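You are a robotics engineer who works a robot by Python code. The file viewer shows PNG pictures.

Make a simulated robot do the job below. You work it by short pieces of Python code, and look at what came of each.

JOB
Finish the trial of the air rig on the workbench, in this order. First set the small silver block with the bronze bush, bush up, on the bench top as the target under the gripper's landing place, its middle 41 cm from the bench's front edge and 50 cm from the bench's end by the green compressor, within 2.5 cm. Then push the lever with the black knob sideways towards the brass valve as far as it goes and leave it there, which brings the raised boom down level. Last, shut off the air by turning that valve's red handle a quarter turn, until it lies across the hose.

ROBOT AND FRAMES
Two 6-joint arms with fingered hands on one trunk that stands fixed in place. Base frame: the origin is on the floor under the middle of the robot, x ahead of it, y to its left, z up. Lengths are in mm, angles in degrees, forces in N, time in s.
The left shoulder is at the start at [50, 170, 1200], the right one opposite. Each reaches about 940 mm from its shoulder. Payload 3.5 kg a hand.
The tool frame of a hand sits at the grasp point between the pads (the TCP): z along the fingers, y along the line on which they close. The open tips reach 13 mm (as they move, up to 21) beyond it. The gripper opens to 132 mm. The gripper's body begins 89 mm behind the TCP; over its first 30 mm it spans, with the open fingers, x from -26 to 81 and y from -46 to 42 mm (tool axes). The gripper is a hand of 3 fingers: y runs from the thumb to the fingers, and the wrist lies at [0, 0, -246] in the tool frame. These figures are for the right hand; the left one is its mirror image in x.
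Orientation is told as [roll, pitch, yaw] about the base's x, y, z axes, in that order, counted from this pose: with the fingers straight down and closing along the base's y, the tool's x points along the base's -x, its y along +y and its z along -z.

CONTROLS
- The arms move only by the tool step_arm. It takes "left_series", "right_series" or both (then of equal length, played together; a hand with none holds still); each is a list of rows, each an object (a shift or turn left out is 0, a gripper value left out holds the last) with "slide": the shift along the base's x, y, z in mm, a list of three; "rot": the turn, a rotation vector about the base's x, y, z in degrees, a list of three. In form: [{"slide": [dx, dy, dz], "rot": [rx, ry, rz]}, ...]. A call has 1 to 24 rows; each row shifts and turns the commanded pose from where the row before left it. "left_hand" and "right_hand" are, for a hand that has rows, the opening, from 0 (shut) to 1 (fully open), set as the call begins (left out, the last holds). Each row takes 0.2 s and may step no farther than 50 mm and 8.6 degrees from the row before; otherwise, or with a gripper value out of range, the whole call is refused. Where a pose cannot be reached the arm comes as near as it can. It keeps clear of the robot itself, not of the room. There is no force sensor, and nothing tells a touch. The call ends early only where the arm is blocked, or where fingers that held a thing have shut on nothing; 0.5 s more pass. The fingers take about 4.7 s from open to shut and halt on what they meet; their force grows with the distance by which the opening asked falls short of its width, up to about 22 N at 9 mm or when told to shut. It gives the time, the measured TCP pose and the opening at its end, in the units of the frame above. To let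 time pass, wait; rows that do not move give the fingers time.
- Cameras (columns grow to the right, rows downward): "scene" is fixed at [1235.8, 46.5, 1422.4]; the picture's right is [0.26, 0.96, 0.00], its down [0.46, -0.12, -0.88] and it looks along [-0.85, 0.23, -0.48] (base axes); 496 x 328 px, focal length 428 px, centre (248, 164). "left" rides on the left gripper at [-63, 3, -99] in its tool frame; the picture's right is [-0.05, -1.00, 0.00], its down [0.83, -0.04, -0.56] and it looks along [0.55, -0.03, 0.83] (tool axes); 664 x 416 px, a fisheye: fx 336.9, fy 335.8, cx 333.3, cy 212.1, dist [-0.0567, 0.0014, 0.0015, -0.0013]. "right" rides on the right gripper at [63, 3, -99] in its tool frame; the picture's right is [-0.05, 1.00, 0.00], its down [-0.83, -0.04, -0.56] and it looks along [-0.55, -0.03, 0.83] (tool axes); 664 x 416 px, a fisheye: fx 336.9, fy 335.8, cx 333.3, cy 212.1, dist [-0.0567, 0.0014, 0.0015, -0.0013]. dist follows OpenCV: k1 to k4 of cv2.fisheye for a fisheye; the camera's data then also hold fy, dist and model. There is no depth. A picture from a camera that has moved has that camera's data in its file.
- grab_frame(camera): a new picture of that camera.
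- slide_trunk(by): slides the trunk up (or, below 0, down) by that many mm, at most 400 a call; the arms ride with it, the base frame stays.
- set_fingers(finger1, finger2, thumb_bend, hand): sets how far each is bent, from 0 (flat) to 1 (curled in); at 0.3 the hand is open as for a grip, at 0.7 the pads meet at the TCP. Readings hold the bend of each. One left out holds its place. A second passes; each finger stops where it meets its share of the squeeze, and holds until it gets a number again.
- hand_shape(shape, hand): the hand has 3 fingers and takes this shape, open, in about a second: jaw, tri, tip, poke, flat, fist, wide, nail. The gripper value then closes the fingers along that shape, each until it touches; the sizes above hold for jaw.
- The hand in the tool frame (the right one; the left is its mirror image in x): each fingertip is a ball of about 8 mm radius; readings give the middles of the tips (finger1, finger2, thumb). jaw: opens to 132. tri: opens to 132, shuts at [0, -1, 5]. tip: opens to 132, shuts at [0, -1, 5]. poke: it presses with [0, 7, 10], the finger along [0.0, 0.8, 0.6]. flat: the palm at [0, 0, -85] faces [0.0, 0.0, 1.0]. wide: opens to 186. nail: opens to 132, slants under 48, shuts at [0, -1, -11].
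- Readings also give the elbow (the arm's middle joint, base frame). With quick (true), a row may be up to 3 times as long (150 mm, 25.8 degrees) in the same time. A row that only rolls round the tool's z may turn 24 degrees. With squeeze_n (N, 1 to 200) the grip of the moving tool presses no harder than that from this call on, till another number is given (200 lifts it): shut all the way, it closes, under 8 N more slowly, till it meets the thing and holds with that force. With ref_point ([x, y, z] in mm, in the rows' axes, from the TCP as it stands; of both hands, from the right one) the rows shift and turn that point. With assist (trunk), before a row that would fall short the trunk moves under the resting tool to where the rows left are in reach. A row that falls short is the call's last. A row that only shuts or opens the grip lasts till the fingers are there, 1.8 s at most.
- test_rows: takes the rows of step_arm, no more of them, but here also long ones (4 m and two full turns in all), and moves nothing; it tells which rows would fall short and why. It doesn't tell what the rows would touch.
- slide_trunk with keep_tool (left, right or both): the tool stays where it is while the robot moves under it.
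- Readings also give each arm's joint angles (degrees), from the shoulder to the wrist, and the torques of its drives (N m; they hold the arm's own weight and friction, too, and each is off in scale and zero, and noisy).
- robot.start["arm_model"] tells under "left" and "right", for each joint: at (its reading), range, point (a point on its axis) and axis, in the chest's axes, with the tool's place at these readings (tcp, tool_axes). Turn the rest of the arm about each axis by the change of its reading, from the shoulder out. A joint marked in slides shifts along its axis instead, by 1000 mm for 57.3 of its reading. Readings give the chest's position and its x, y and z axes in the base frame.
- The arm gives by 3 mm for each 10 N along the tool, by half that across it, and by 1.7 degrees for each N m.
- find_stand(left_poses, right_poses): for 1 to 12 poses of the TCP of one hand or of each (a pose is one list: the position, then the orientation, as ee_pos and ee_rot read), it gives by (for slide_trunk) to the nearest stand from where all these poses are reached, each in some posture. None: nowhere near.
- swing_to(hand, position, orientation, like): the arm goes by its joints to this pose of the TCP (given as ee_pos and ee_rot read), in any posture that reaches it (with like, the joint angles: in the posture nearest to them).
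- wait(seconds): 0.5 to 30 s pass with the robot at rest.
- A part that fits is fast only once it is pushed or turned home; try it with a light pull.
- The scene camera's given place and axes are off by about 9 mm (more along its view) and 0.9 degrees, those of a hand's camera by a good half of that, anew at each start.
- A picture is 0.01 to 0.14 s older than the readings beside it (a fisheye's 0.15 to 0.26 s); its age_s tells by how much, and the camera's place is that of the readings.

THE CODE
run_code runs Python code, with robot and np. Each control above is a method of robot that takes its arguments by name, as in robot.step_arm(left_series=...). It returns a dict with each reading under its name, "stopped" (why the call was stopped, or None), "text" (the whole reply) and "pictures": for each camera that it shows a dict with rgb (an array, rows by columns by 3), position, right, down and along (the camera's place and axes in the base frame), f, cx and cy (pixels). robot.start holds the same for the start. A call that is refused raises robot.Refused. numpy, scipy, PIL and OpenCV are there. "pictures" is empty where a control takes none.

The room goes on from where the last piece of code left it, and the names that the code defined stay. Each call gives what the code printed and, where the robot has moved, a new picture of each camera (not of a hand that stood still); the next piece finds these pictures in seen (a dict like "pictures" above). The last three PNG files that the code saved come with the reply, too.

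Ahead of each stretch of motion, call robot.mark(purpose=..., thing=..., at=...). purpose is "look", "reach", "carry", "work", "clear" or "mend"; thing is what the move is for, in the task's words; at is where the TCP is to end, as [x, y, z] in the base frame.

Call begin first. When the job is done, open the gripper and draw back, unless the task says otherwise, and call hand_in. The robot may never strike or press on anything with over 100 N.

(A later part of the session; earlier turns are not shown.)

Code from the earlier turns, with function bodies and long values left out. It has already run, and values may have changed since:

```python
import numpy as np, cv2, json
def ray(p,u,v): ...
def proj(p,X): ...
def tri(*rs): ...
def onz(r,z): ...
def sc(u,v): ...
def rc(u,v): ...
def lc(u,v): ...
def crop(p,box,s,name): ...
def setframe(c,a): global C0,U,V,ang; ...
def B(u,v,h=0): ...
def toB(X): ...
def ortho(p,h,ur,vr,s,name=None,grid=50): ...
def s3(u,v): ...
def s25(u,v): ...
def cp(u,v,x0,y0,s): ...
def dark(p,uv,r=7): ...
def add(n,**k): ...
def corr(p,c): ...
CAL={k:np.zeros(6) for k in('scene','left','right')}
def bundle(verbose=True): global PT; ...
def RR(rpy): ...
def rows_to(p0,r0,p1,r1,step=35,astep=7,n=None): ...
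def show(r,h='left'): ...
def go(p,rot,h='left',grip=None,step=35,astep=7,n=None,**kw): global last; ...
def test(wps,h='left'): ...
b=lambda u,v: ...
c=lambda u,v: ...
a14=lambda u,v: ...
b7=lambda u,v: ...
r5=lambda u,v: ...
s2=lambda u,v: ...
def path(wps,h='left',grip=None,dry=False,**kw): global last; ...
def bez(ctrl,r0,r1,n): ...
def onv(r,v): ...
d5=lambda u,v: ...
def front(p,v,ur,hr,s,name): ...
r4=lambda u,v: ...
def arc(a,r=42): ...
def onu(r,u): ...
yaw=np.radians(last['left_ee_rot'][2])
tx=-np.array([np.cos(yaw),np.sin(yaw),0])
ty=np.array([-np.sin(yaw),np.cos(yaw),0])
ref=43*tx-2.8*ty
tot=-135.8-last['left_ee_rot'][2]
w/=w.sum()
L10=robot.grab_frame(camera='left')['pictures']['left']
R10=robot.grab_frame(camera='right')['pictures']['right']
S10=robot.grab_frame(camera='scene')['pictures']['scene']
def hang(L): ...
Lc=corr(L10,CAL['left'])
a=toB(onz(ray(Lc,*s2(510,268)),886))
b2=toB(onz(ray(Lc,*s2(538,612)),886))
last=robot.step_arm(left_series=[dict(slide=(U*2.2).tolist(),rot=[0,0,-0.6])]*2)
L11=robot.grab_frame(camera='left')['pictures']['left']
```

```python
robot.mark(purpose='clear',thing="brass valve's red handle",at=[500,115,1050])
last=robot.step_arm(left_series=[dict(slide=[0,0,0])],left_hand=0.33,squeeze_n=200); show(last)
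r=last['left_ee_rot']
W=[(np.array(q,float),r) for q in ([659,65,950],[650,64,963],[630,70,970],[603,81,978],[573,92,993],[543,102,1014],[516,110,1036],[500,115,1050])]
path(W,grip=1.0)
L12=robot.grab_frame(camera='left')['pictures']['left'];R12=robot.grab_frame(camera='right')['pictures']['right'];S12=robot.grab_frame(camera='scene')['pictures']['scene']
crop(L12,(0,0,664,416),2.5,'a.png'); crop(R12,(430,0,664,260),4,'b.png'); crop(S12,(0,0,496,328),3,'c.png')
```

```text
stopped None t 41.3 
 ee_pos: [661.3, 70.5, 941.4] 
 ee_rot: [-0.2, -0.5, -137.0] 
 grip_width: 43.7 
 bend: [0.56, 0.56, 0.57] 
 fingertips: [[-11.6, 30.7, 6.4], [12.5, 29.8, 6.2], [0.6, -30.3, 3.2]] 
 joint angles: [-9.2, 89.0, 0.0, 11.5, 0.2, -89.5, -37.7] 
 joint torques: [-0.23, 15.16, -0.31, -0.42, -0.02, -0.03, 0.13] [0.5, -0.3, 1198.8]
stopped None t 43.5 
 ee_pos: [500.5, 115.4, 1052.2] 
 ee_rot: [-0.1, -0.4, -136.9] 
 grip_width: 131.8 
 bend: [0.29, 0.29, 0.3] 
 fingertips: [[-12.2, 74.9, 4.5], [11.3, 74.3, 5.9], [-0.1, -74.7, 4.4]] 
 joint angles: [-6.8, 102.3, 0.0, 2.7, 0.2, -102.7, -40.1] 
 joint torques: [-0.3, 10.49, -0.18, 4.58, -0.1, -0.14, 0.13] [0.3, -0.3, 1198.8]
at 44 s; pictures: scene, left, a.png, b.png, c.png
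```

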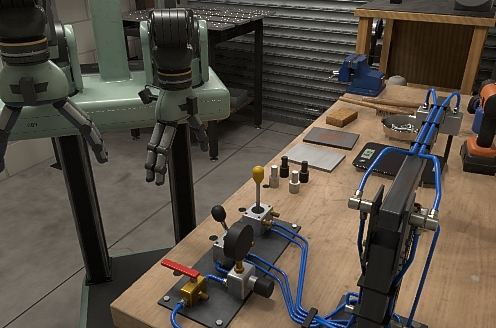

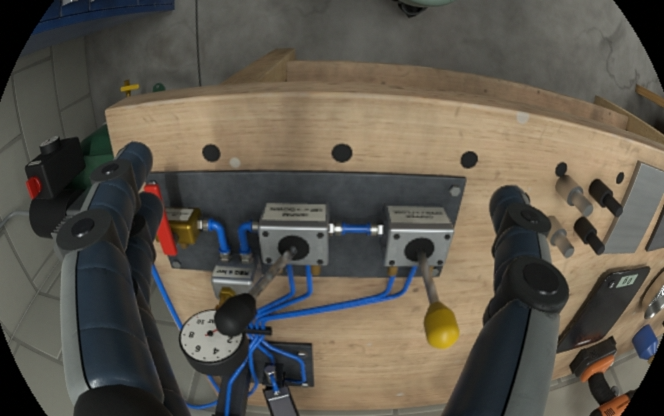

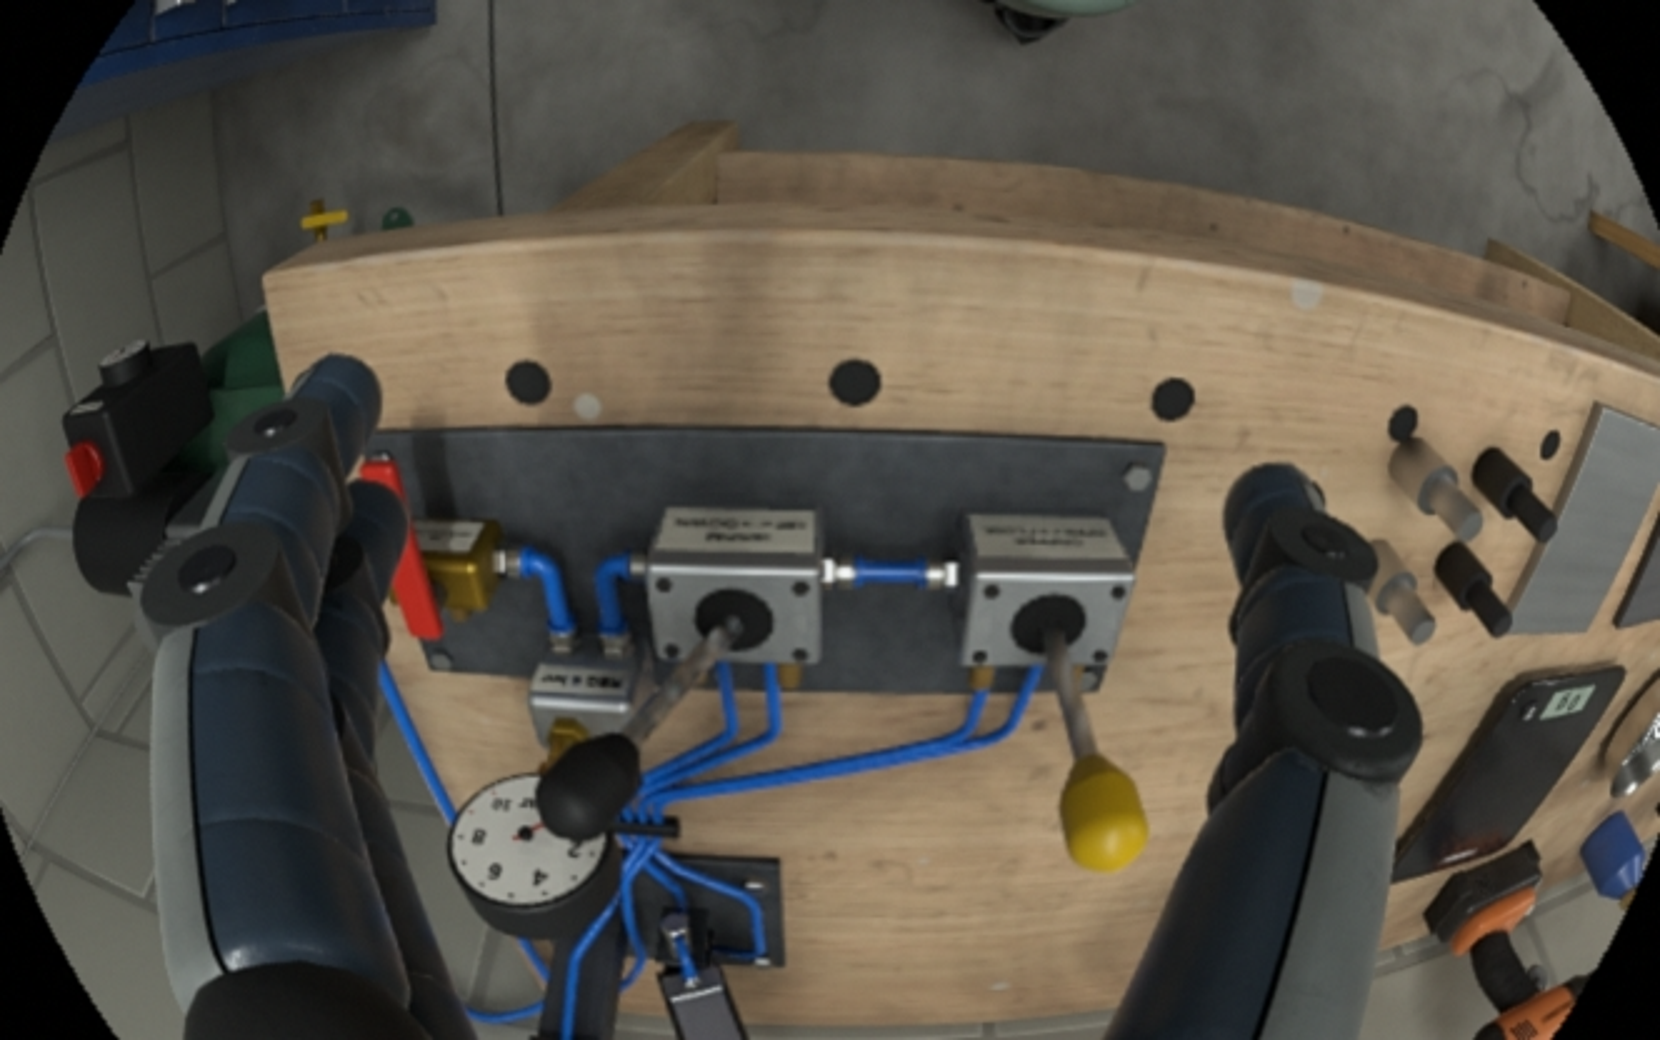

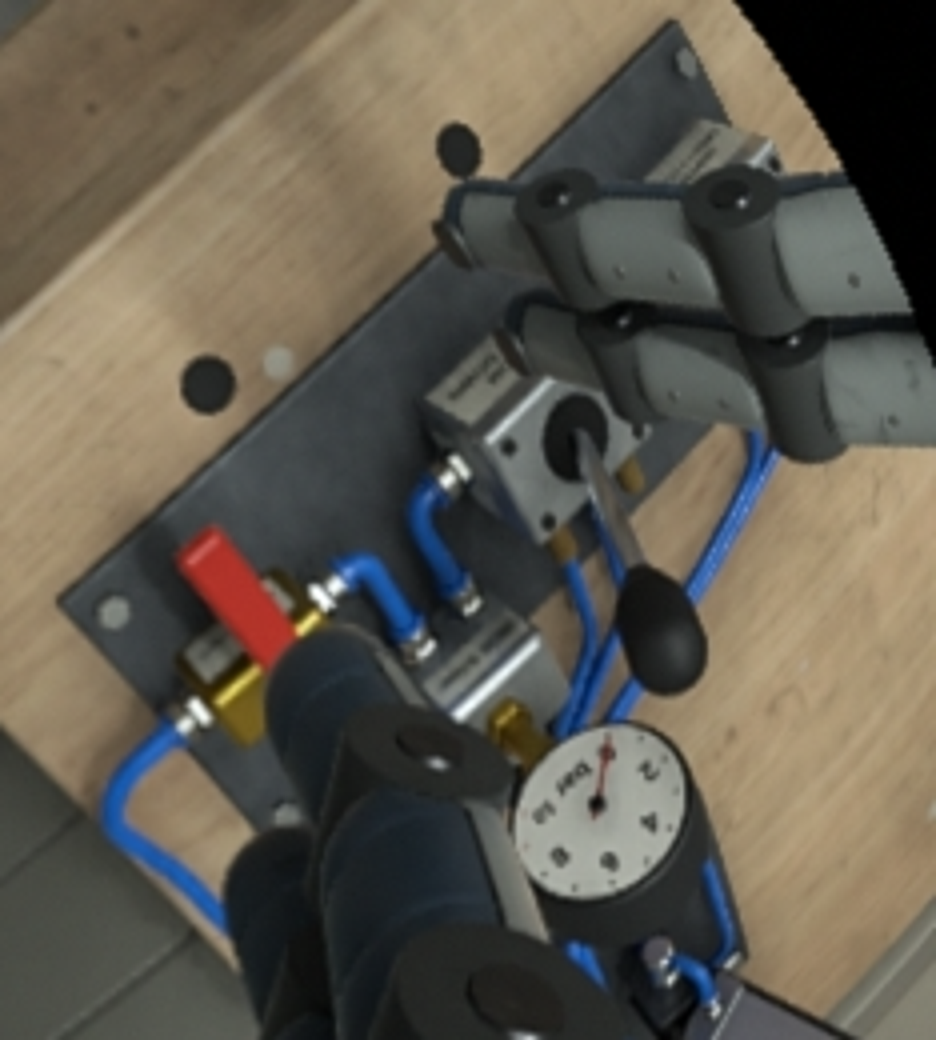

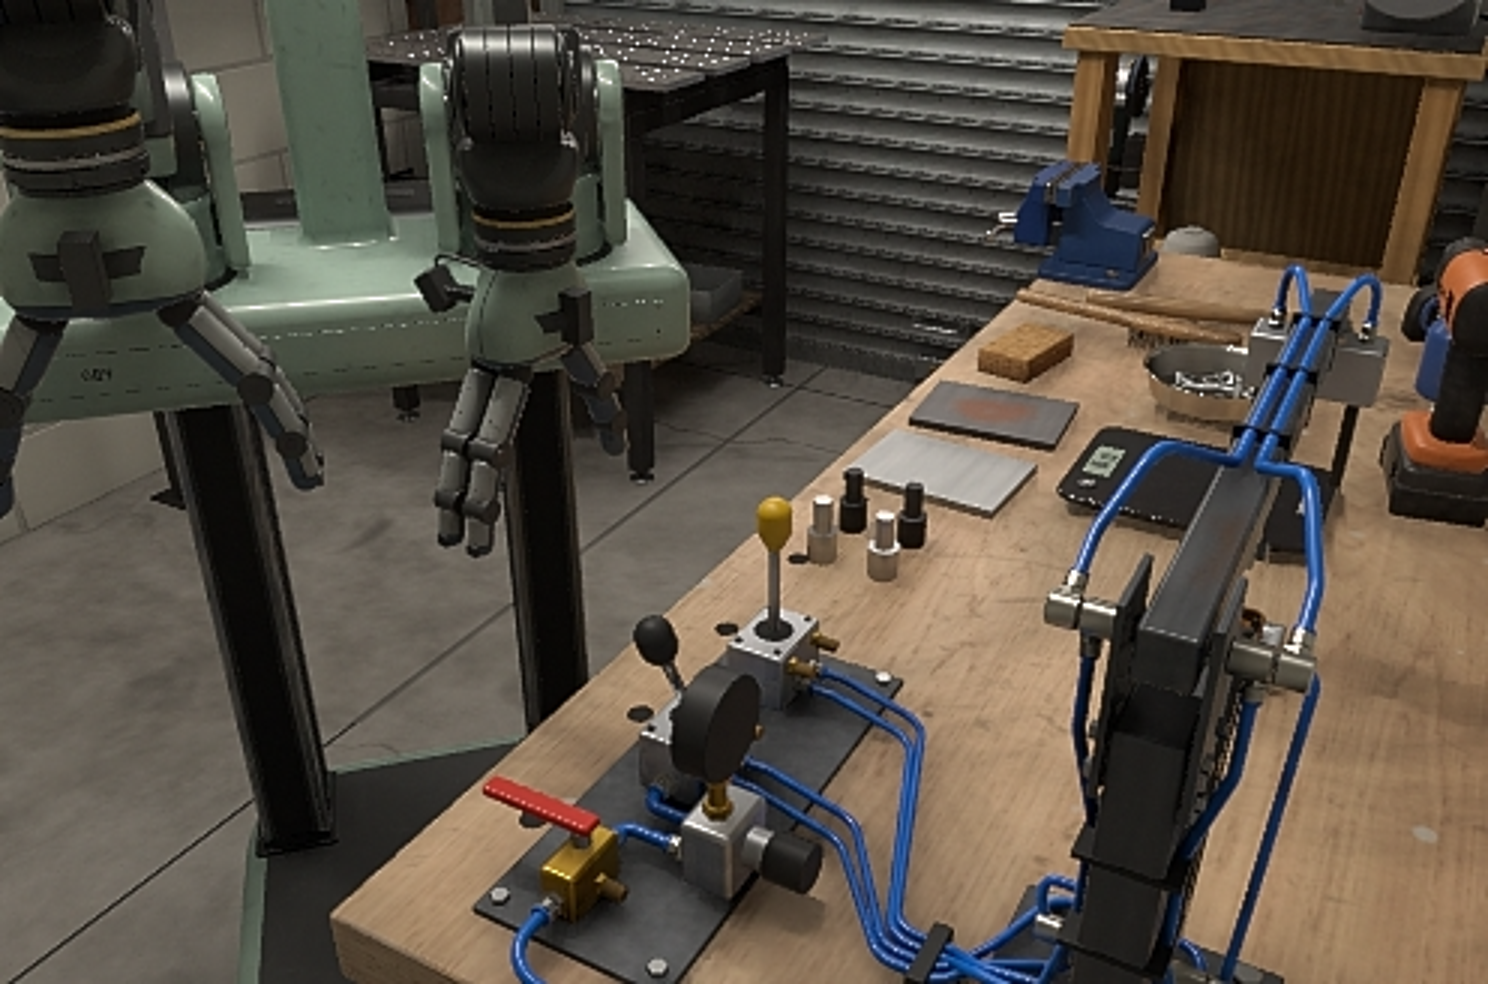

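```python
Sc=corr(S12,CAL['scene'])
a=toB(onz(ray(Sc,*s3(494,776)),941)); e=toB(onz(ray(Sc,*s3(599,816)),941)); print(a,e,90-np.degrees(np.arctan2(e[0]-a[0],e[1]-a[1])))
X,err=tri(ray(Sc,*s3(1251,616)),ray(corr(L10,CAL['left']),*s2(1181,785)));print('bush',toB(X),err,toB(onz(ray(Sc,*s3(1251,616)),PT['bush'][2])))
```

```text
[85.8 56.4 58.9] [ 87.2 128.9  58.9] 88.9310671625944
bush [494.6 405.1  44.7] [1.2, 1.2] [492.3 405.6  44.7]
at 44 s; pictures: none, as the robot has not moved
```

Request:
hand_in()

```text
Handed in.
```

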